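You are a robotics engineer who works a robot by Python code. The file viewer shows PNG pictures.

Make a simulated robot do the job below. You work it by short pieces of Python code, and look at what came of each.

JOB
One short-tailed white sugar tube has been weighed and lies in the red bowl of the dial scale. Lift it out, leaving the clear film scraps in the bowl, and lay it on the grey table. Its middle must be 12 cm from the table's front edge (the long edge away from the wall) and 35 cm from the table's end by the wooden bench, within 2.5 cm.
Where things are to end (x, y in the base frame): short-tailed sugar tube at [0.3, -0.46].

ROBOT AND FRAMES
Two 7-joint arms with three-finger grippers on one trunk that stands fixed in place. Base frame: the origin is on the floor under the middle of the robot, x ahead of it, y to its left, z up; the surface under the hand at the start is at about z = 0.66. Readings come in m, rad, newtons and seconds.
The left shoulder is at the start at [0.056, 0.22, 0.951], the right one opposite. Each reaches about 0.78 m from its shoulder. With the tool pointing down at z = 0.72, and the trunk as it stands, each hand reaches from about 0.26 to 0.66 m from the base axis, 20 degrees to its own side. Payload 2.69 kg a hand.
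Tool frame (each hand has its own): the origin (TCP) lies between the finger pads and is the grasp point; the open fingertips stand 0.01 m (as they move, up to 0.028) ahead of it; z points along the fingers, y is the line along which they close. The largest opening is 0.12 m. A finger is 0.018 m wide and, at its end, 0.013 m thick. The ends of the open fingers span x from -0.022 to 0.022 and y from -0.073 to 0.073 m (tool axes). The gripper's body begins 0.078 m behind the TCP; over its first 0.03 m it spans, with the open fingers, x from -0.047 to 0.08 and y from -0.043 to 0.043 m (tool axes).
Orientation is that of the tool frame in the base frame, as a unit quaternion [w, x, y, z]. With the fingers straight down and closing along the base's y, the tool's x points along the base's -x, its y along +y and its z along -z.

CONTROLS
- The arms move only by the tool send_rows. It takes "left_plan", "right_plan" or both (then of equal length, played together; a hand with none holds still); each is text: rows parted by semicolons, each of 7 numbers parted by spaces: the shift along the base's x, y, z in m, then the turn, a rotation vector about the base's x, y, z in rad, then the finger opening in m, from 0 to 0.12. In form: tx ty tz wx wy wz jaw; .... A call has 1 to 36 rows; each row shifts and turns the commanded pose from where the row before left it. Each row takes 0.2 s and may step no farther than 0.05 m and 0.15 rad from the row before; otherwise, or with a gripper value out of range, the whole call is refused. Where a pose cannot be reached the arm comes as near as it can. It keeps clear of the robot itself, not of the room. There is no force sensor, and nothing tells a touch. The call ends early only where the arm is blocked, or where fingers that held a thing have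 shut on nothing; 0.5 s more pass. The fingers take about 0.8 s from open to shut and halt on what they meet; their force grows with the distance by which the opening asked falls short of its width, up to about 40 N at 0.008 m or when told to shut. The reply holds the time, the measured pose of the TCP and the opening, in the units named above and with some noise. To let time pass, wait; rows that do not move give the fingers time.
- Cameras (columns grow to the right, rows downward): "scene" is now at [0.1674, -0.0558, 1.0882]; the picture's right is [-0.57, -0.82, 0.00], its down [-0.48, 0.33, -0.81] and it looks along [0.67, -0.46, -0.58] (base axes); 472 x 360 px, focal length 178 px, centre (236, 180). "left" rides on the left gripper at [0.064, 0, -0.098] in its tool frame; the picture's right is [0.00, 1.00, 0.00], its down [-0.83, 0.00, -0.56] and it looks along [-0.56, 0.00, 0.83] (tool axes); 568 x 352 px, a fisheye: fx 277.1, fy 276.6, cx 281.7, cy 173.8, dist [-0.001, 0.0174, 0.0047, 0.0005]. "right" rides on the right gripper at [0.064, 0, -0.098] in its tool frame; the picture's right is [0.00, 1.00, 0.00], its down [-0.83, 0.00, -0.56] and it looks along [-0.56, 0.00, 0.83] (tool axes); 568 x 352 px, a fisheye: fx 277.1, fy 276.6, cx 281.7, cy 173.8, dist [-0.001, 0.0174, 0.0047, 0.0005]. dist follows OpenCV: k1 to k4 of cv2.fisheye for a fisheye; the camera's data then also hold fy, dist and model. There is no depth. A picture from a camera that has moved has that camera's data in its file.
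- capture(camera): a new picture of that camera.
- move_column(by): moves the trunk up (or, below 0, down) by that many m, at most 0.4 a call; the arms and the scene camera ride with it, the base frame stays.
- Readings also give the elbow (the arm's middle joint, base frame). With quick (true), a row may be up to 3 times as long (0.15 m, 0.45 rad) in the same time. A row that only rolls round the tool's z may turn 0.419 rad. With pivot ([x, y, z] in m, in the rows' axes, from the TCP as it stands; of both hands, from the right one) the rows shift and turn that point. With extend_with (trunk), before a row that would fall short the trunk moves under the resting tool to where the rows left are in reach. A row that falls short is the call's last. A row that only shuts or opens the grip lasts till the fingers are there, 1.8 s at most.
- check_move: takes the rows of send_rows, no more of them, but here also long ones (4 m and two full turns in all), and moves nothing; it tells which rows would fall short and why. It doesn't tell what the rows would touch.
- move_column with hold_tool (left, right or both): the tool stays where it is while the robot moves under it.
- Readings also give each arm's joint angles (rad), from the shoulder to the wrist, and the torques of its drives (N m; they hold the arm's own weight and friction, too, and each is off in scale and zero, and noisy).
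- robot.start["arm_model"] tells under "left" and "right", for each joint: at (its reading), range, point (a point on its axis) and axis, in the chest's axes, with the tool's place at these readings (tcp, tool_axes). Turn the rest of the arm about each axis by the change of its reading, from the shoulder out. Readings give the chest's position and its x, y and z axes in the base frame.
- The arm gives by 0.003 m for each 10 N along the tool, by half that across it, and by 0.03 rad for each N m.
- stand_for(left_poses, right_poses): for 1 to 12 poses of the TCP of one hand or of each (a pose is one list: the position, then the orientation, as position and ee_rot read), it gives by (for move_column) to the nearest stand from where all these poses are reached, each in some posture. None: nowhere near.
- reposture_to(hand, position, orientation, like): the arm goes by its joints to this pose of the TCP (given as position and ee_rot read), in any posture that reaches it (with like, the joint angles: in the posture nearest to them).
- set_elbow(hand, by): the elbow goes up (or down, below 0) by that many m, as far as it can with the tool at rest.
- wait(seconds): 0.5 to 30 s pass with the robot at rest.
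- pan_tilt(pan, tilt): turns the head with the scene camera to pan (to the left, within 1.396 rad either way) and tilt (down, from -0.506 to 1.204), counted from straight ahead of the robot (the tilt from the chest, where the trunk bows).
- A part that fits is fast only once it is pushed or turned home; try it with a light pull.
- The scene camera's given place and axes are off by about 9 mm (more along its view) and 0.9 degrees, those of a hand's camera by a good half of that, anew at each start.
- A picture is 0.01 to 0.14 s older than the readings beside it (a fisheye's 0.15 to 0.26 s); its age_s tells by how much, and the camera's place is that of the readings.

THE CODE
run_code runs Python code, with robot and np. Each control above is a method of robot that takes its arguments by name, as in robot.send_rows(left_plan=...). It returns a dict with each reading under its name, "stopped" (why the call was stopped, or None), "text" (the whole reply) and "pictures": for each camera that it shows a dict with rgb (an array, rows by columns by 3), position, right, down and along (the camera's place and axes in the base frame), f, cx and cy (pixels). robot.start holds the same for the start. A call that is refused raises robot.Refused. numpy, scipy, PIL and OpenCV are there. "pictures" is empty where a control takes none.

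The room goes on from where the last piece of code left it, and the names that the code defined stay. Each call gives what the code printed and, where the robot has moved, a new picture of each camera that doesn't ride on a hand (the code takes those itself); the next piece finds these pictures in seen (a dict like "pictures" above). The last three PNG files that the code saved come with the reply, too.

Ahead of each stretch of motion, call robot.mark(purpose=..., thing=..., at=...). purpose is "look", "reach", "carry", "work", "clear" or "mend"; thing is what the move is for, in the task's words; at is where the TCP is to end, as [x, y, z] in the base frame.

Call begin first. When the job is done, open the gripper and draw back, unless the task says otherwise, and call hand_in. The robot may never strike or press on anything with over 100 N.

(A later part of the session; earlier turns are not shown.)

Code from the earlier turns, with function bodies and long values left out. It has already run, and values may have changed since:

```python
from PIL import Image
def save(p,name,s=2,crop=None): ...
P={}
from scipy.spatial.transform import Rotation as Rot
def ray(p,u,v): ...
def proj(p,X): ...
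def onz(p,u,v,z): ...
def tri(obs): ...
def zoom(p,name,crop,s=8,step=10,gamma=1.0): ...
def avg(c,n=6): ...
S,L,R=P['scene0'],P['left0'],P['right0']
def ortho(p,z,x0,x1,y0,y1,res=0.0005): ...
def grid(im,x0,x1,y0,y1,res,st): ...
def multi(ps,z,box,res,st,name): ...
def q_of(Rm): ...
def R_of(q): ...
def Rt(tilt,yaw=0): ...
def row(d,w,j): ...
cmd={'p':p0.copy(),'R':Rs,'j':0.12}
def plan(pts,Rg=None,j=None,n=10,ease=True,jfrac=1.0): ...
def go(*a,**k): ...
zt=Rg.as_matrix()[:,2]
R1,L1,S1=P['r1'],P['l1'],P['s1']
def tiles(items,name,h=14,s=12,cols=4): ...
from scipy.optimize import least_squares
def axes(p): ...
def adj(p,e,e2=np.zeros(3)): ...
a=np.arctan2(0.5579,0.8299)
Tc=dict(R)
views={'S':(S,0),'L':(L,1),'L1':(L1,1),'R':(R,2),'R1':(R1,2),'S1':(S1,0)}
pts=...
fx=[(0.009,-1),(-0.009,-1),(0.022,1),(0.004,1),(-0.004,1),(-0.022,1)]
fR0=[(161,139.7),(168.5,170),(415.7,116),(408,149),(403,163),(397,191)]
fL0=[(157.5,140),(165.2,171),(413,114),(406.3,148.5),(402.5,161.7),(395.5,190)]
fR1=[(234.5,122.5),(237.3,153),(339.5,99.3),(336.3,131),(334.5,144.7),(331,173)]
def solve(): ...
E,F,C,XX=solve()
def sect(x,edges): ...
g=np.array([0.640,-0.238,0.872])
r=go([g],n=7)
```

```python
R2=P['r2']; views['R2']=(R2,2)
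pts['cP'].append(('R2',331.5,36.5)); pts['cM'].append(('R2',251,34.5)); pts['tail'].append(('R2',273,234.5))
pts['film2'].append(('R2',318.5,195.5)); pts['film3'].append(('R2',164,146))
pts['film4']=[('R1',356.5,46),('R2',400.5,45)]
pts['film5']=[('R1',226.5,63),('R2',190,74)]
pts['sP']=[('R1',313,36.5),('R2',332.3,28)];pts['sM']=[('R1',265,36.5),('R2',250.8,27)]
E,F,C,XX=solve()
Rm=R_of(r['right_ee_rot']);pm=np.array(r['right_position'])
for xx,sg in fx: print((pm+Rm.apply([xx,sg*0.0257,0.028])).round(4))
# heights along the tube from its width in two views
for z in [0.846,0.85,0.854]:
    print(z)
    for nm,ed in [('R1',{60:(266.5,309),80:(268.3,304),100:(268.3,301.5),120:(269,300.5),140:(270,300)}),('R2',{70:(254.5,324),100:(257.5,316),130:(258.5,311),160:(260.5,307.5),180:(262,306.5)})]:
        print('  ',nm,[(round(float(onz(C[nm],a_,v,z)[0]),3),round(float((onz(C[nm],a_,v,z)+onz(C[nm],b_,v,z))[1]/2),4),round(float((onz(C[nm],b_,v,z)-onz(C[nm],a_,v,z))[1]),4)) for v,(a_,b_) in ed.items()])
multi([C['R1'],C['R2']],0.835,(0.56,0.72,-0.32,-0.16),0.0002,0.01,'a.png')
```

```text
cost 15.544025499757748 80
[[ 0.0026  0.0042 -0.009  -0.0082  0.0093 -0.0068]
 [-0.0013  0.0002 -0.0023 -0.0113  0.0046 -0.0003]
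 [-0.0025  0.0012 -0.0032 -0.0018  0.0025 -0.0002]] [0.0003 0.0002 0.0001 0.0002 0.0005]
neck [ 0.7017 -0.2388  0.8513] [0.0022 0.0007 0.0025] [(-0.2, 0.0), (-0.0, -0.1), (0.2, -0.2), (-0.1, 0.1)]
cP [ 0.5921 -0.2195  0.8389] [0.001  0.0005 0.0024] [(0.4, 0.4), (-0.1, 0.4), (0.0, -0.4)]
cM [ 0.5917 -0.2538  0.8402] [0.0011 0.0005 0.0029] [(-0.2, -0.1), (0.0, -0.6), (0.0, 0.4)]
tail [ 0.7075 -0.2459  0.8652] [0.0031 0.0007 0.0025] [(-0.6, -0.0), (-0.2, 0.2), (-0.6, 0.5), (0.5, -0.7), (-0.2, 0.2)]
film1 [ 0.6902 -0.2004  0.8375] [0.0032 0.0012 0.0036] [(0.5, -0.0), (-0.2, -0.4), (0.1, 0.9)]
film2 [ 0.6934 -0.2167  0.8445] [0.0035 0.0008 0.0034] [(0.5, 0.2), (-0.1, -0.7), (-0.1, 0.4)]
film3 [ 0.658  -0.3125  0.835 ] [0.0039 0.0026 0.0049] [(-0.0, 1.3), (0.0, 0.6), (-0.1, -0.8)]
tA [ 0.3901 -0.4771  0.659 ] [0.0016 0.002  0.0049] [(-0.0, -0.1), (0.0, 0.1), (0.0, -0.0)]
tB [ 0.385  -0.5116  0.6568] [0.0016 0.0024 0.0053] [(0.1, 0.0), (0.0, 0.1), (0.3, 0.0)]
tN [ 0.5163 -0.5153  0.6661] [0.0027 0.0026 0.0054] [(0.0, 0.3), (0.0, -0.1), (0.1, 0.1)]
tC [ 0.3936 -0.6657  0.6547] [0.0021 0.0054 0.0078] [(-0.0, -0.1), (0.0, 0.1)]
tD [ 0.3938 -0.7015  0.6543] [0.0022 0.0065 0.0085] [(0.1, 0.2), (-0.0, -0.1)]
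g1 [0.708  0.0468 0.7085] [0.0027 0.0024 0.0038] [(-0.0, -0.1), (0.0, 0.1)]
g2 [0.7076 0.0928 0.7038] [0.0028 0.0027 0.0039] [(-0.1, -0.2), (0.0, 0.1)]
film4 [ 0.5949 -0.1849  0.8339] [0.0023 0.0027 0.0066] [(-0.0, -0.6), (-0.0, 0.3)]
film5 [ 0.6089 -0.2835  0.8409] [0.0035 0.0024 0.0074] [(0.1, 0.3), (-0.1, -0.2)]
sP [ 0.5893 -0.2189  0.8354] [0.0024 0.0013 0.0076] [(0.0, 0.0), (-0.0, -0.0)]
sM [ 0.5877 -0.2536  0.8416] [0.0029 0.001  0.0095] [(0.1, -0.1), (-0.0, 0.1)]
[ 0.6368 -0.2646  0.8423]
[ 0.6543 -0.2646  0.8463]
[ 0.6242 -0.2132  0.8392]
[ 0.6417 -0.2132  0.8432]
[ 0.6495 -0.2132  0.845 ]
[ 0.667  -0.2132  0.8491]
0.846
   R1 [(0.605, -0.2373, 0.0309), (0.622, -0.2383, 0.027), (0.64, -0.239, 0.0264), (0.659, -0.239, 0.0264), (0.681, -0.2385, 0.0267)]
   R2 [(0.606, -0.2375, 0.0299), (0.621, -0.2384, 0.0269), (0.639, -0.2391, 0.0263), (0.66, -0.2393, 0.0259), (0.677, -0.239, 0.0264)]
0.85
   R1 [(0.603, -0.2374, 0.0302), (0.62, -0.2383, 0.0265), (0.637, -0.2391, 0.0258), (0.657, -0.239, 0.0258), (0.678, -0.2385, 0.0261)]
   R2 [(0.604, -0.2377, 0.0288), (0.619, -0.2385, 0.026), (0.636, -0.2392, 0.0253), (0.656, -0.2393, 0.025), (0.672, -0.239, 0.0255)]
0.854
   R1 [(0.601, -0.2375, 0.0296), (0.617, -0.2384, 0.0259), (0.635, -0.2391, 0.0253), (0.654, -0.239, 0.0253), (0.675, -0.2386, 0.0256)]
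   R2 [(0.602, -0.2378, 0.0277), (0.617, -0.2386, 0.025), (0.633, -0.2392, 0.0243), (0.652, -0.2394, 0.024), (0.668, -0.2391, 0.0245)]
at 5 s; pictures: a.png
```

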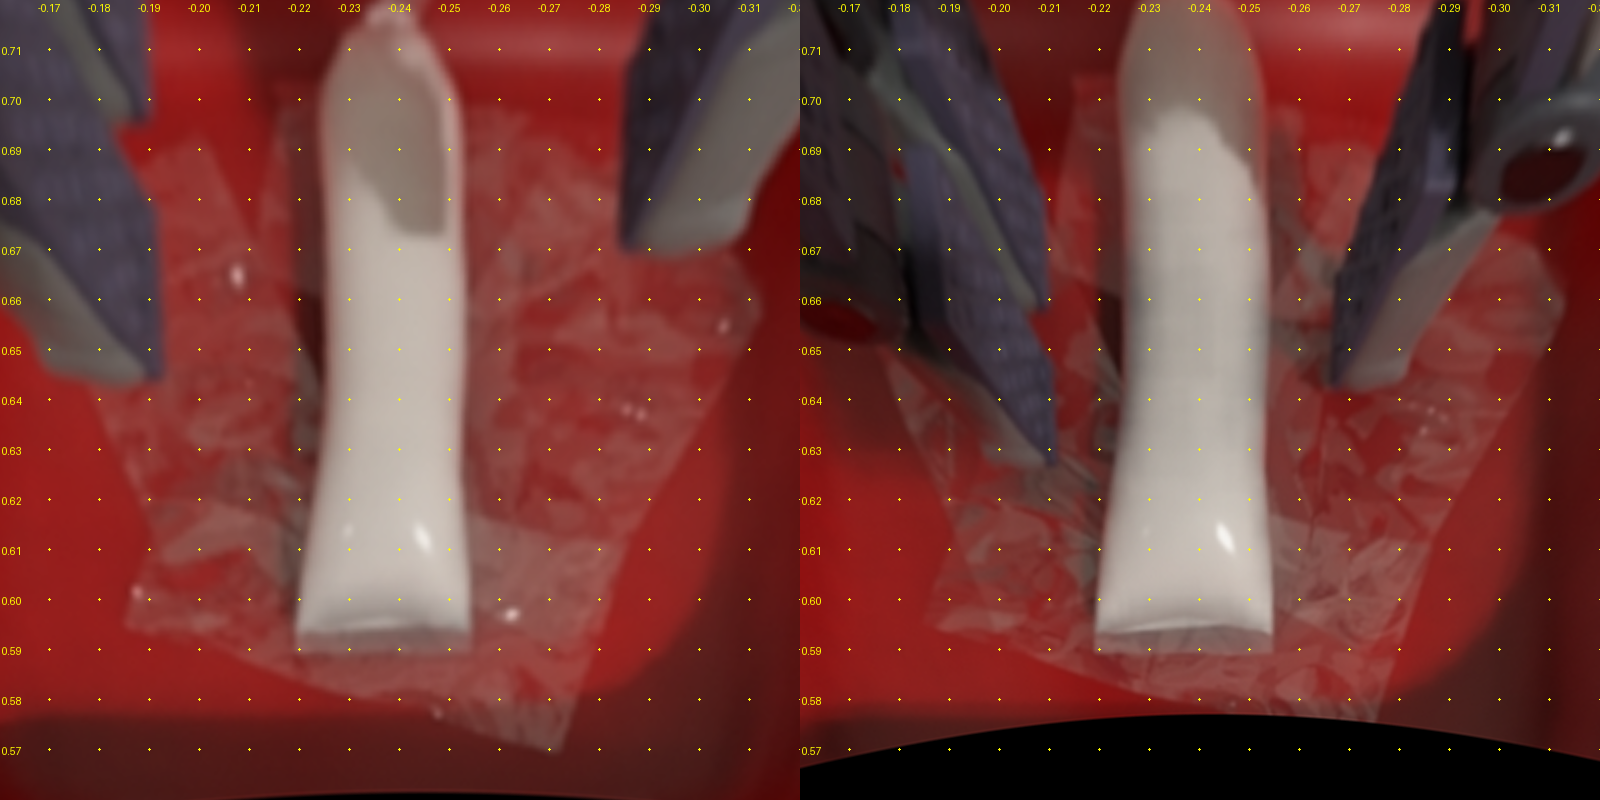

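```python
robot.mark(purpose='reach',thing='short-tailed sugar tube',at=list(g))
r=robot.send_rows(right_plan=row([0,0,0],[0,0,0],0.021)); cmd['j']=0.021
print(r['stopped'],r['right_position'],r['right_gripper_width'])
P['r3']=avg('right');P['l3']=avg('left')
save(P['r3'],'a.png',2.5); zoom(P['l3'],'b.png',(115,195,205,275),12,5)
```

```text
None [0.6392, -0.2389, 0.8718] 0.021
at 6 s; pictures: scene, a.png, b.png
```

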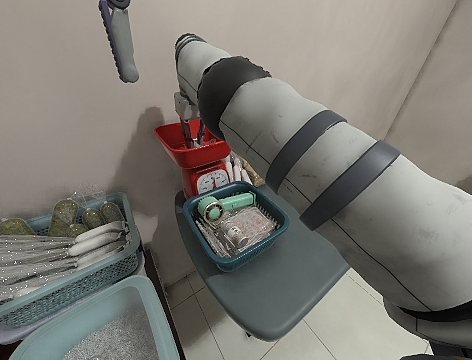

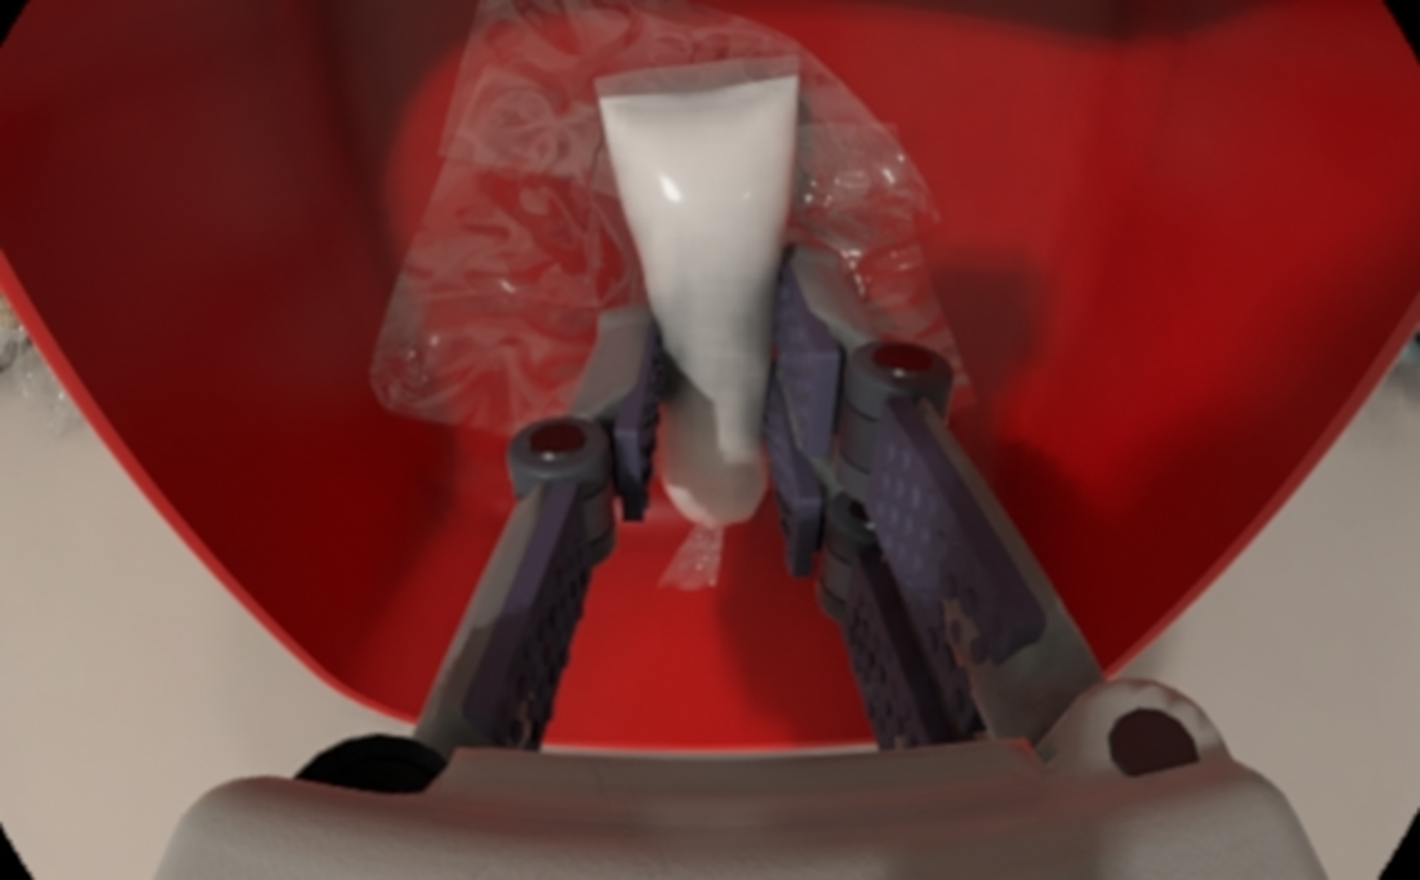

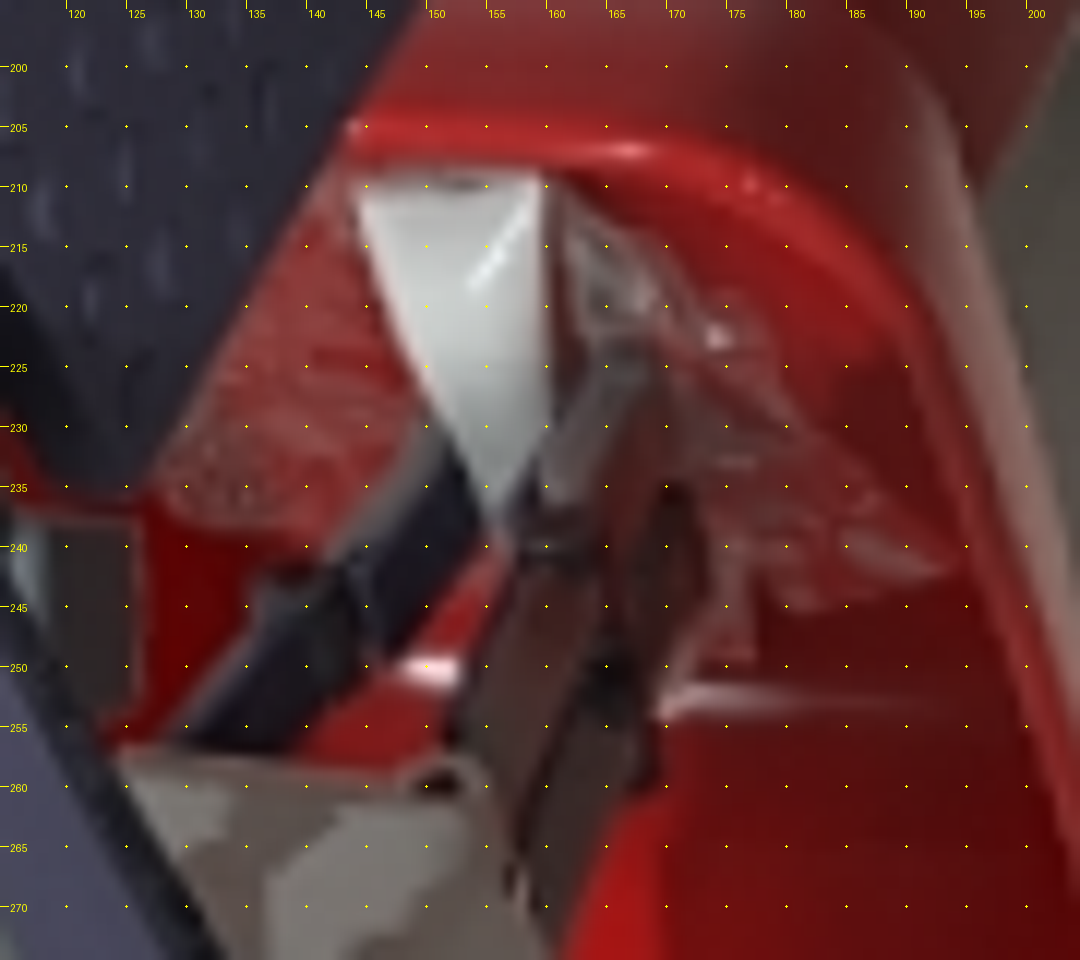

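```python
robot.mark(purpose='carry',thing='short-tailed sugar tube',at=[0.294,-0.46,0.695])
r=go([g-0.05*zt],n=5)
if r:
    P['r4']=avg('right');P['l4']=avg('left');P['s4']=avg('scene')
    save(P['r4'],'a.png',2.5); zoom(P['l4'],'b.png',(115,195,205,275),12,5); zoom(P['s4'],'c.png',(145,85,245,175),10)
```

```text
None 7.1 [0.6282, -0.24, 0.9197] [0.114, 0.0, 0.993, -0.002] 0.021 [2.515, -0.211, -1.162, 0.552, 1.148, -1.569, -0.295] [16.47, -0.44, -3.63, -2.75, 0.09, 0.46, 0.0] [0.0392, -0.0006, 0.9603]
at 7 s; pictures: scene, a.png, b.png, c.png
```

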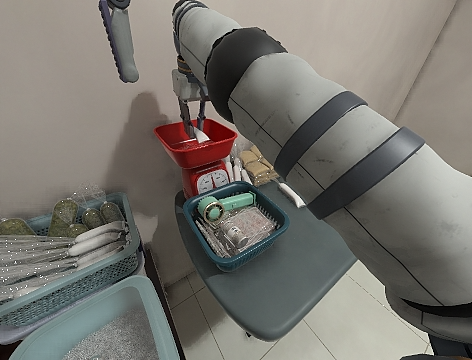

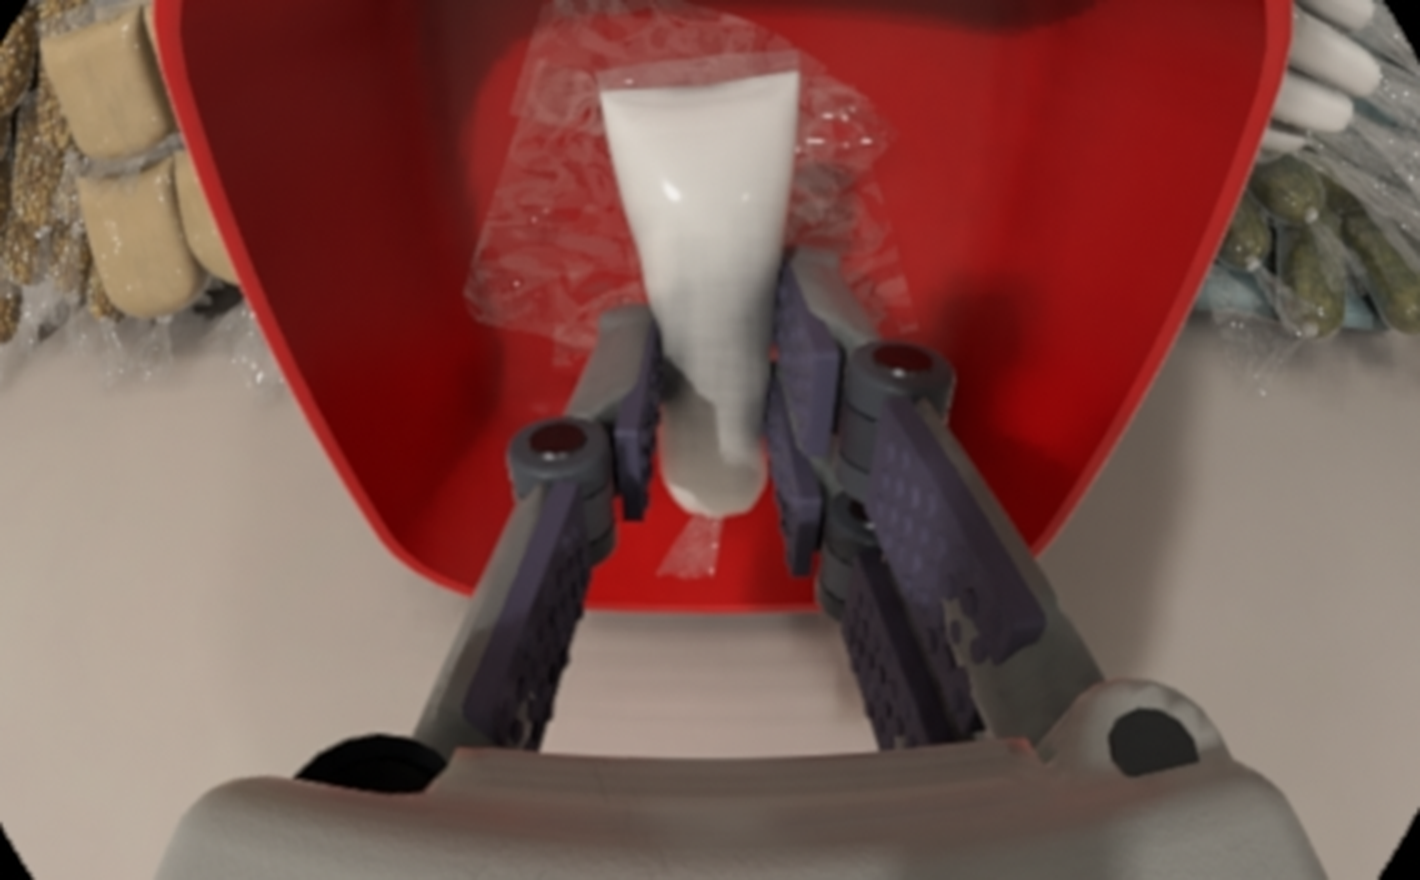

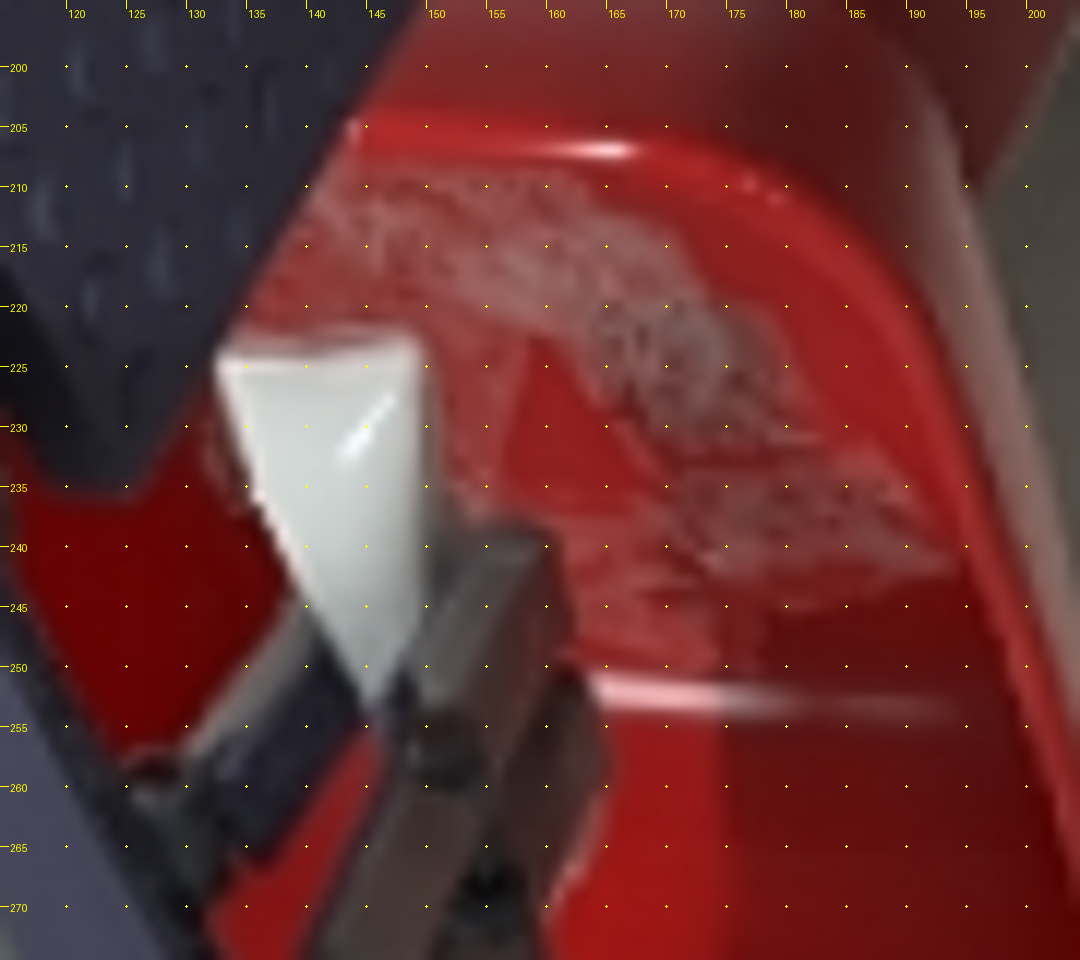

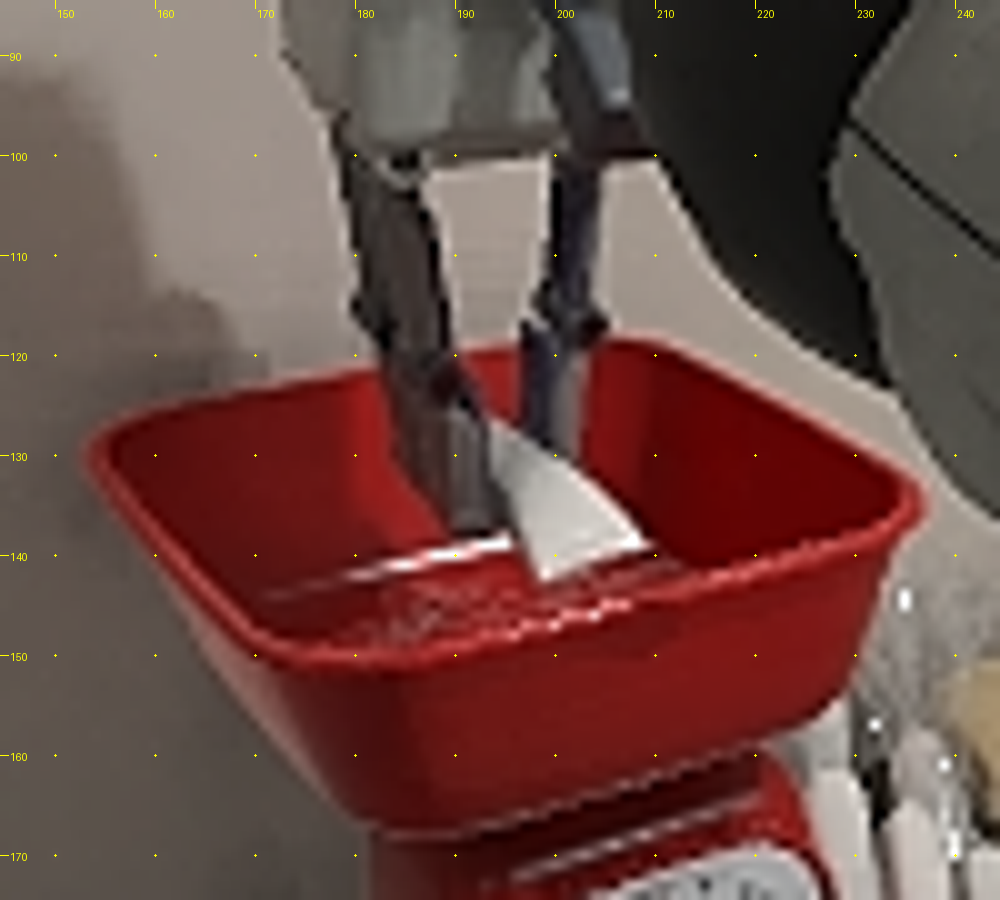

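```python
way=[[0.606,-0.242,0.968],[0.53,-0.29,0.99],[0.41,-0.395,0.94],[0.315,-0.452,0.82],[0.2945,-0.459,0.725]]
rows,new,X=plan(way,n=20); print(X.round(3)); print(np.linalg.norm(np.diff(X,axis=0),axis=1).max())
robot.mark(purpose='carry',thing='short-tailed sugar tube',at=[0.2945,-0.459,0.692])
r=go(way,n=20)
if r:
    P['r5']=avg('right');P['l5']=avg('left');P['s5']=avg('scene')
    save(P['r5'],'a.png',2.5); save(P['l5'],'b.png',2.5); save(P['s5'],'c.png',3)
```

```text
[[ 0.629 -0.238  0.921]
 [ 0.624 -0.238  0.933]
 [ 0.617 -0.239  0.95 ]
 [ 0.606 -0.242  0.968]
 [ 0.588 -0.251  0.982]
 [ 0.563 -0.266  0.989]
 [ 0.534 -0.287  0.99 ]
 [ 0.505 -0.31   0.987]
 [ 0.478 -0.334  0.98 ]
 [ 0.452 -0.358  0.968]
 [ 0.427 -0.381  0.953]
 [ 0.402 -0.401  0.933]
 [ 0.377 -0.419  0.91 ]
 [ 0.354 -0.432  0.885]
 [ 0.334 -0.443  0.858]
 [ 0.319 -0.45   0.83 ]
 [ 0.309 -0.454  0.803]
 [ 0.303 -0.457  0.778]
 [ 0.299 -0.458  0.756]
 [ 0.296 -0.459  0.738]
 [ 0.294 -0.459  0.725]]
0.03816167392761621
None 11.6 [0.2938, -0.4599, 0.7255] [0.114, 0.0, 0.993, -0.002] 0.021 [2.613, 0.0, -1.15, 2.204, 1.548, -1.047, -2.129] [9.78, -3.54, -5.43, -1.58, 0.14, -0.06, 0.09] [0.038, -0.0002, 0.9613]
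at 12 s; pictures: scene, a.png, b.png, c.png
```

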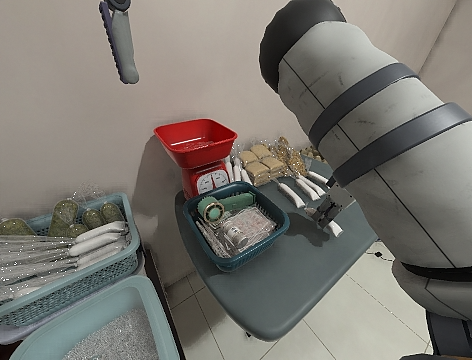

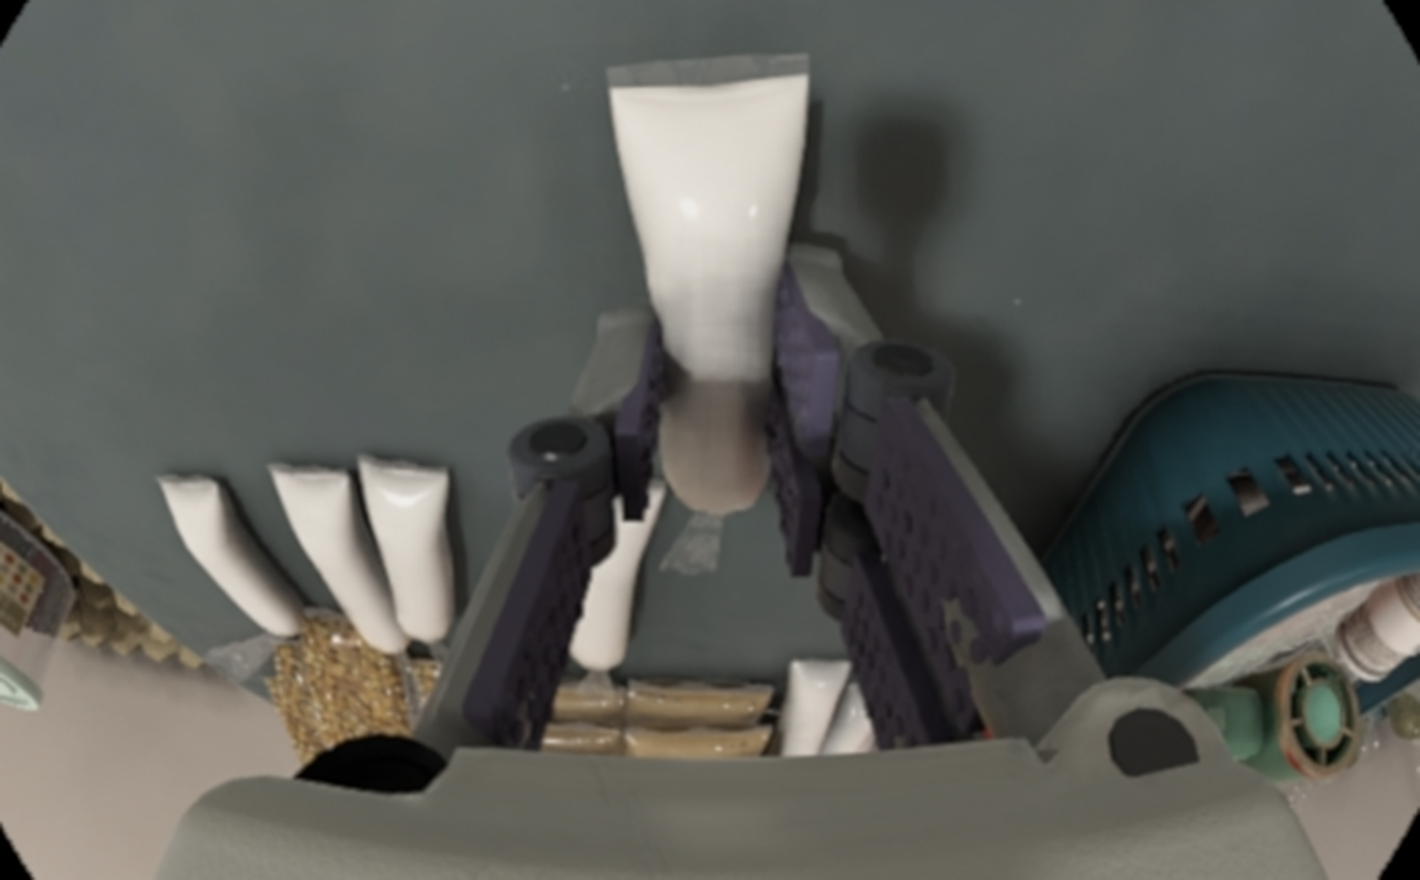

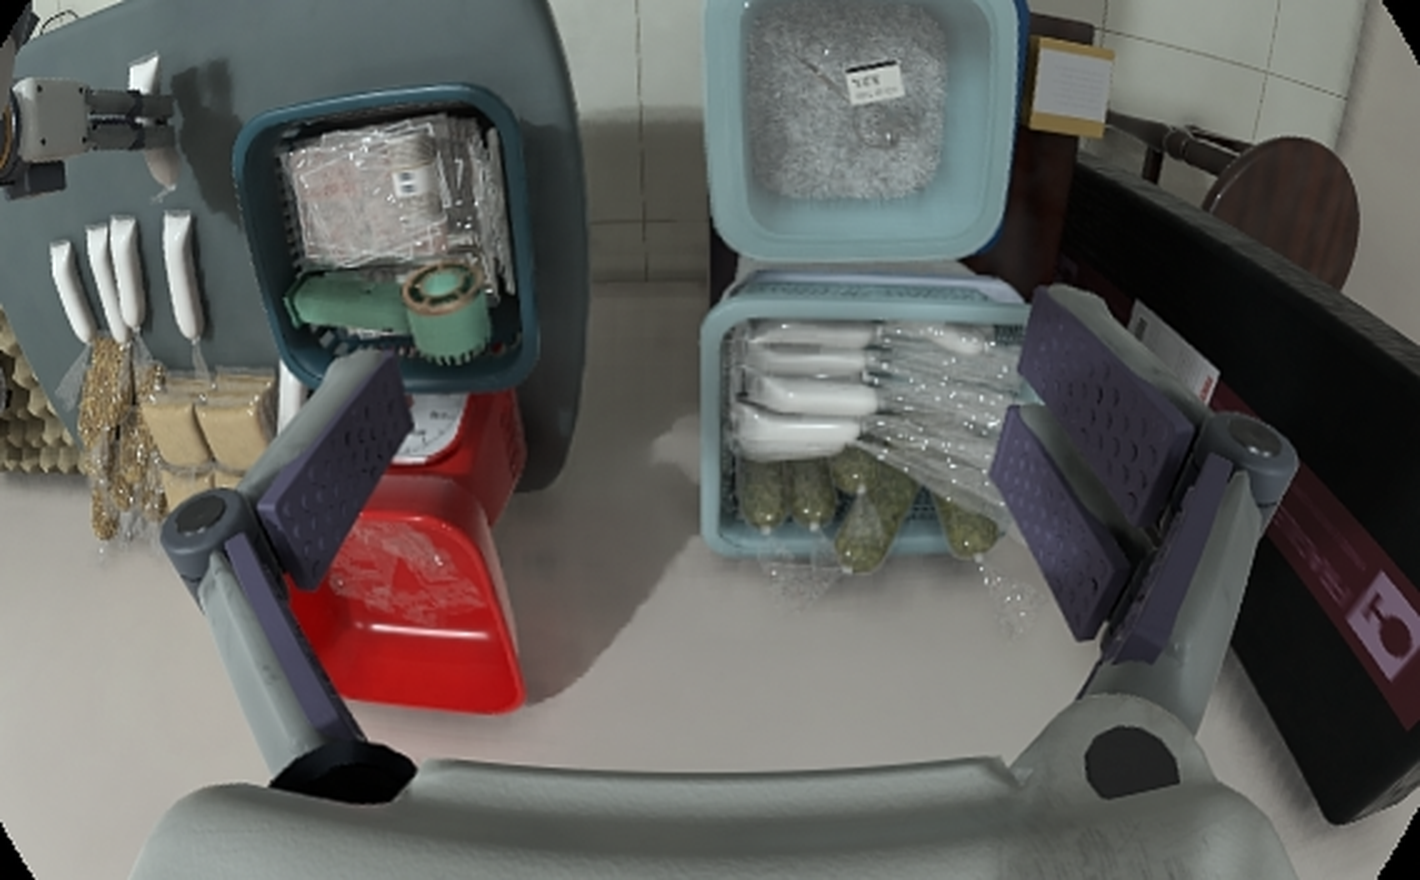

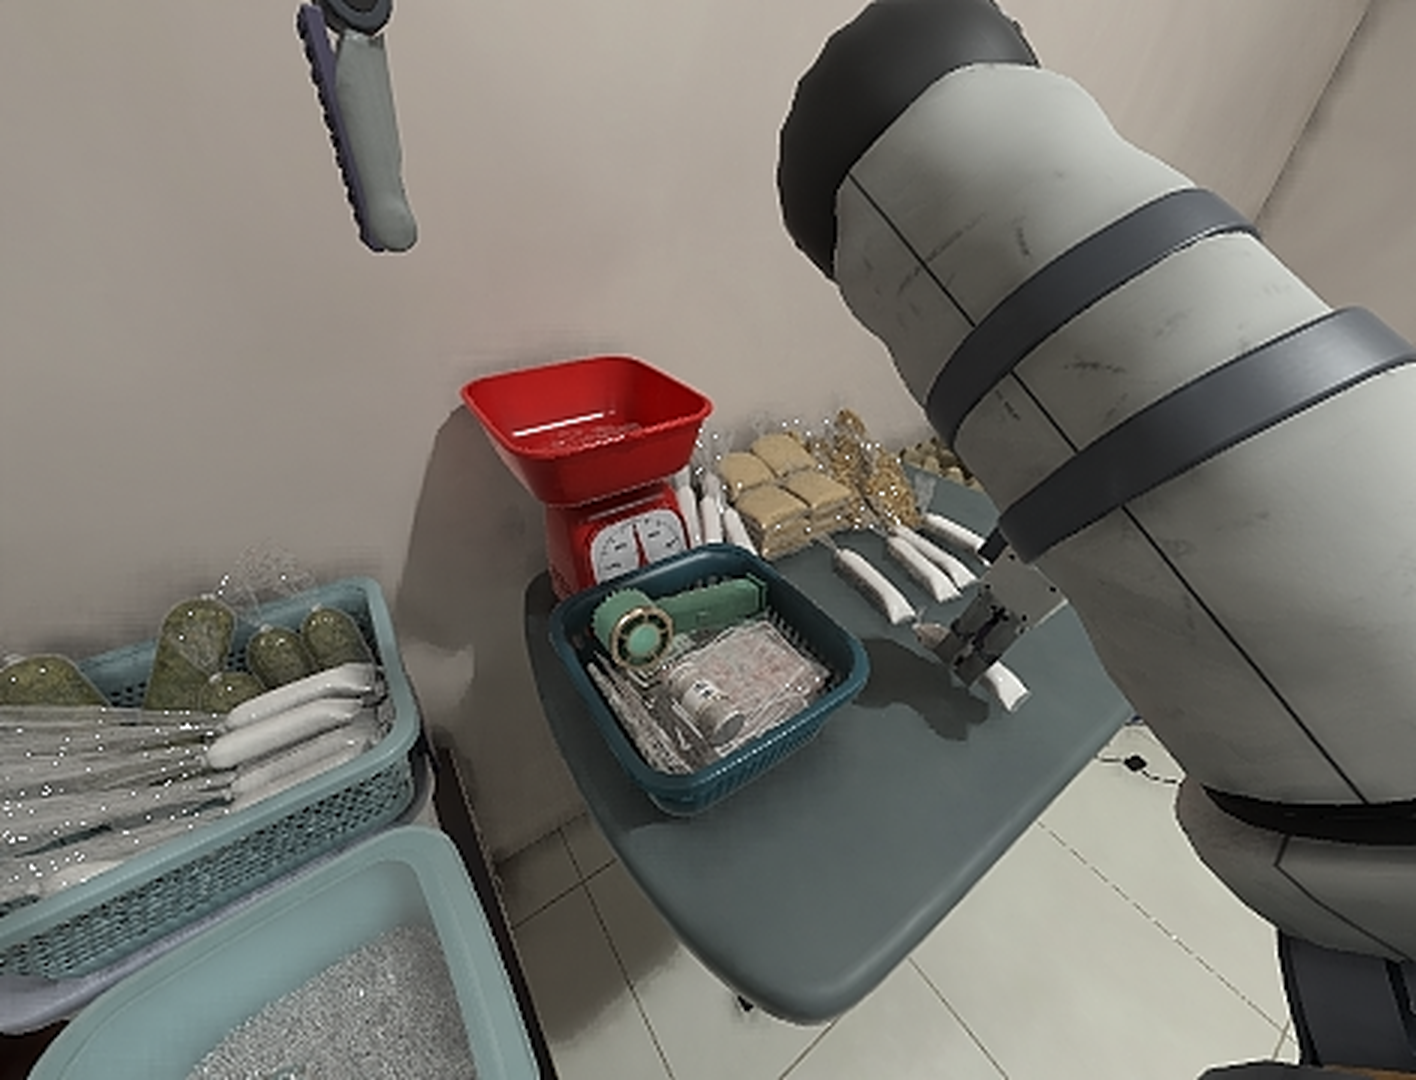

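```python
R5=P['r5']; views['R5']=(R5,2); views['L5']=(P['l5'],1); views['S5']=(P['s5'],0)
k=lambda u,v:(u/2.5-.3,v/2.5-.3)
pts['tC'].append(('R5',*k(218,481))); pts['tD'].append(('R5',*k(160,481))); pts['tN'].append(('R5',*k(598,671)))
pts['tA'].append(('R5',*k(665,485)))
pts['tE']=[('R5',*k(448,471)),('R',*k(504,147))]; pts['tF']=[('R5',*k(361,460)),('R',*k(455,142))]
pts['hP']=[('R5',*k(808,74)),('S5',1009/3-.33,712/3-.33),('L5',*k(159,56))]
pts['hM']=[('R5',*k(611,89)),('S5',1029/3-.33,693/3-.33),('L5',*k(130,66))]
pts['tailh']=[('R5',*k(690,570)),('L5',*k(160,198))]
E,F,C,XX=solve()
for u,v in [(900,965),(1000,862),(1100,757),(525,620),(545,705),(590,810),(640,895)]:
    print((u,v),onz(C['S'],u/3-.33,v/3-.33,0.65).round(3))
```

```text
cost 22.45741227679992 97
[[ 0.003   0.004  -0.0092 -0.0055  0.01   -0.0099]
 [-0.0008  0.0002 -0.0024 -0.0118  0.0016 -0.0006]
 [-0.003   0.0013 -0.0032 -0.001   0.0058  0.001 ]] [0.0003 0.0002 0.0001 0.0002 0.0004]
neck [ 0.6997 -0.2386  0.8534] [0.0019 0.0007 0.0021] [(-0.1, 0.1), (-0.1, -0.2), (0.1, -0.1), (-0.0, 0.1)]
cP [ 0.5918 -0.2197  0.8398] [0.0009 0.0005 0.0022] [(0.5, 0.5), (-0.3, 0.5), (0.1, -0.4)]
cM [ 0.5913 -0.2537  0.8415] [0.0011 0.0004 0.0027] [(-0.1, -0.0), (-0.0, -0.6), (0.0, 0.3)]
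tail [ 0.7058 -0.2458  0.8664] [0.003  0.0007 0.0023] [(-0.6, 0.2), (-0.2, -0.1), (-0.9, 0.3), (0.5, -0.9), (-0.1, 0.5)]
film1 [ 0.6884 -0.2005  0.8396] [0.003  0.0012 0.0033] [(0.4, -0.0), (-0.1, -0.4), (-0.1, 0.9)]
film2 [ 0.6924 -0.2167  0.8454] [0.0034 0.0008 0.0033] [(0.7, -0.0), (-0.2, -0.8), (-0.0, 0.6)]
film3 [ 0.6571 -0.3118  0.8359] [0.0038 0.0025 0.0048] [(0.4, 1.2), (0.1, 0.4), (-0.2, -0.6)]
tA [ 0.389  -0.4747  0.6627] [0.0013 0.0007 0.0016] [(0.4, -0.3), (0.1, -0.2), (-0.2, 0.4), (-0.2, 0.3)]
tB [ 0.3837 -0.5085  0.663 ] [0.0014 0.0016 0.003 ] [(0.0, 0.1), (0.0, 0.0), (0.2, 0.0)]
tN [ 0.5119 -0.5107  0.6765] [0.0016 0.0011 0.0017] [(-0.7, 0.3), (0.3, 0.2), (0.4, -0.4), (0.2, -0.4)]
tC [ 0.3921 -0.6586  0.6628] [0.0015 0.0018 0.0019] [(0.2, -0.0), (0.2, 0.1), (-0.2, 0.0)]
tD [ 0.392  -0.6924  0.6642] [0.0016 0.002  0.002 ] [(0.1, 0.3), (0.2, -0.1), (-0.1, -0.0)]
g1 [0.7059 0.045  0.7118] [0.0023 0.0019 0.0032] [(-0.0, -0.1), (0.0, 0.1)]
g2 [0.7055 0.0907 0.7072] [0.0024 0.0021 0.0032] [(-0.0, -0.1), (0.0, 0.1)]
film4 [ 0.5949 -0.1847  0.8337] [0.0023 0.0027 0.0066] [(-0.0, -0.5), (-0.0, 0.3)]
film5 [ 0.6086 -0.2833  0.8414] [0.0035 0.0024 0.0074] [(0.1, 0.4), (-0.1, -0.2)]
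sP [ 0.5897 -0.2187  0.8342] [0.0023 0.0013 0.0075] [(0.0, 0.0), (-0.0, -0.0)]
sM [ 0.5873 -0.2535  0.8428] [0.0029 0.001  0.0095] [(0.0, -0.0), (-0.0, 0.0)]
tE [ 0.3849 -0.5507  0.6607] [0.0017 0.0011 0.0019] [(0.1, 0.0), (-0.2, -0.0)]
tF [ 0.3789 -0.5834  0.6614] [0.0016 0.0013 0.0019] [(-0.1, -0.0), (0.2, 0.1)]
hP [ 0.243  -0.4445  0.6924] [0.0009 0.0005 0.0024] [(-0.1, 0.2), (0.2, 0.2), (0.1, -0.6)]
hM [ 0.2451 -0.4777  0.695 ] [0.0011 0.0006 0.0029] [(0.0, -0.1), (-0.1, -0.3), (-0.0, 0.2)]
tailh [ 0.361  -0.4649  0.7133] [0.0029 0.0009 0.0023] [(0.3, -0.4), (-1.3, 1.1)]
(900, 965) [ 0.181 -0.233  0.65 ]
(1000, 862) [ 0.18 -0.35  0.65]
(1100, 757) [ 0.178 -0.509  0.65 ]
(525, 620) [ 0.641 -0.138  0.65 ]
(545, 705) [ 0.516 -0.114  0.65 ]
(590, 810) [ 0.396 -0.106  0.65 ]
(640, 895) [ 0.317 -0.11   0.65 ]
at 12 s; pictures: none, as the robot has not moved
```

```python
pl=np.array([0.2955,-0.459,0.694])
robot.mark(purpose='carry',thing='short-tailed sugar tube',at=list(pl))
r=go([pl],n=4)
if r:
    P['r6']=avg('right');P['s6']=avg('scene')
    save(P['r6'],'a.png',2.5); zoom(P['s6'],'c.png',(275,180,365,260),11)
```

```text
None 12.8 [0.2941, -0.4596, 0.6938] [0.113, 0.0, 0.994, -0.002] 0.021 [2.557, 0.049, -1.068, 2.192, 1.653, -1.0, -2.196] [9.58, -3.49, -4.88, -0.8, 0.16, -0.06, -0.03] [0.038, -0.0003, 0.9613]
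at 13 s; pictures: scene, a.png, c.png
```

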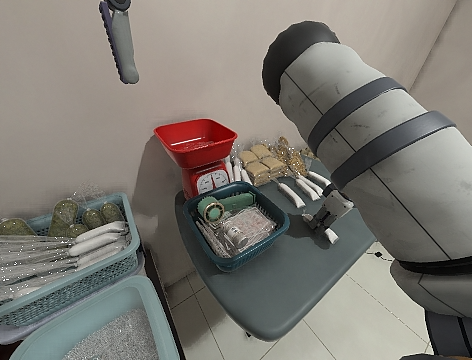

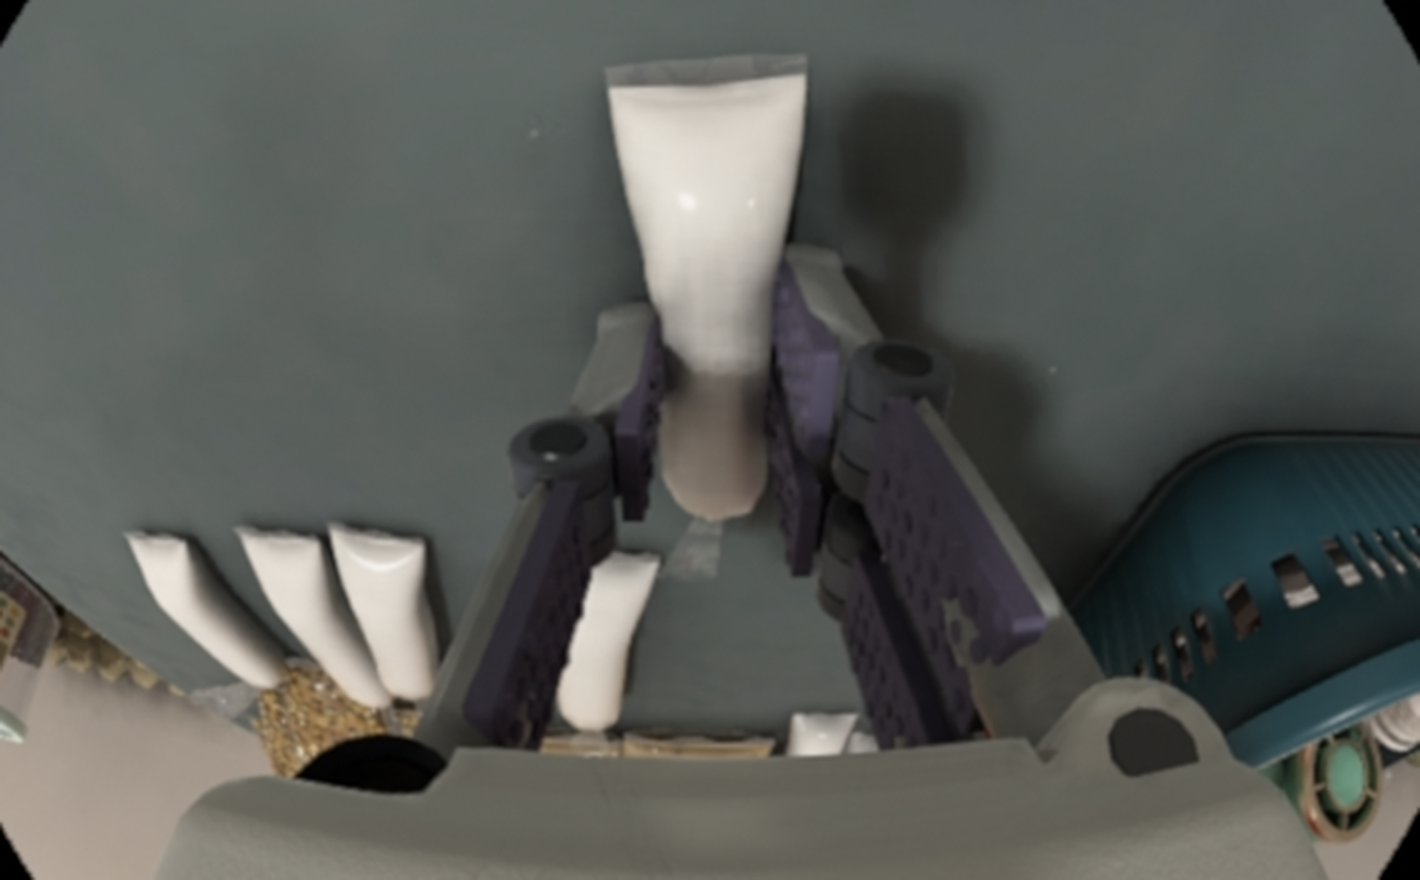

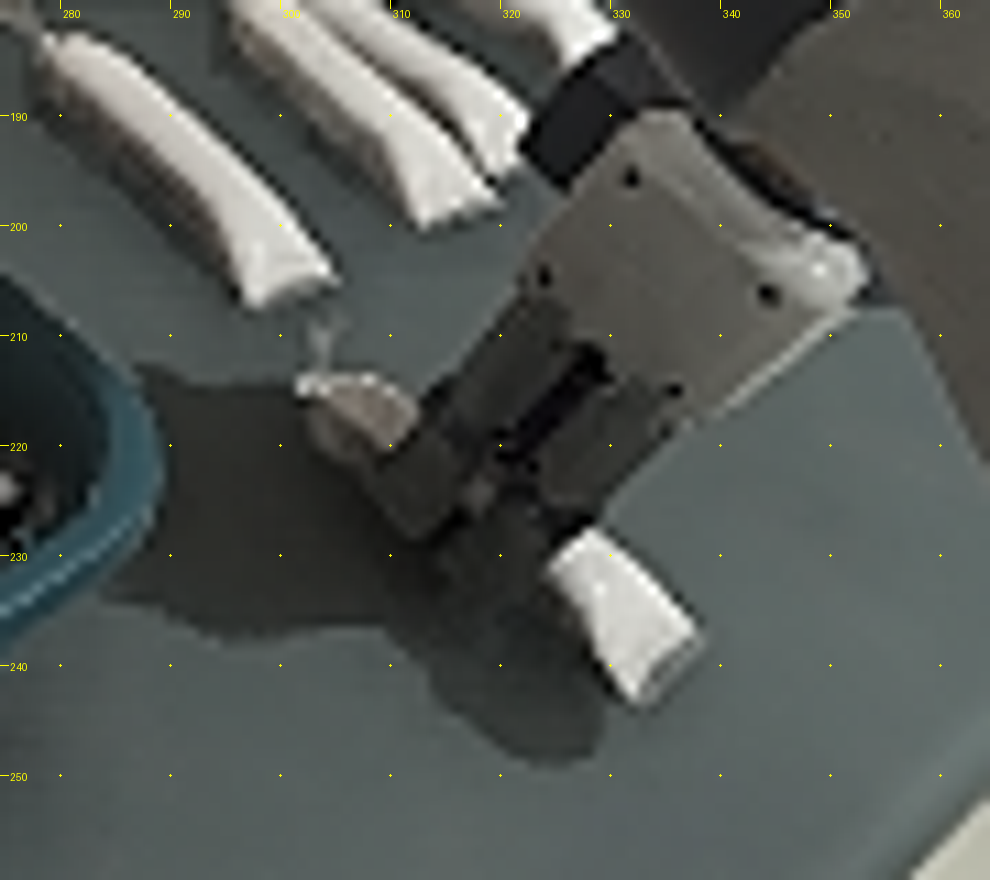

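```python
up=pl+[-0.005,0,0.15]
robot.mark(purpose='clear',thing='short-tailed sugar tube',at=list(up))
cmd['j']=0.055
rows,new,X=plan([up],n=7)
rows=row([0,0,0],[0,0,0],0.055)+';'+rows
c=robot.check_move(right_plan=rows)['text']; print(c)
if 'every row' in c:
    r=robot.send_rows(right_plan=rows); cmd.update(new); print(r['stopped'],r['right_position'],r['right_gripper_width'])
    P['r7']=avg('right');P['s7']=avg('scene');P['l7']=avg('left')
    save(P['r7'],'a.png',2.5); save(P['l7'],'b.png',2.5)
    multi([adj(P['s7'],E[0]),adj(P['r7'],E[2])],0.668,(0.16,0.44,-0.58,-0.34),0.0004,0.02,'c.png')
```

```text
every row is in reach
None [0.2897, -0.4595, 0.8436] 0.0552
at 16 s; pictures: scene, a.png, b.png, c.png
```

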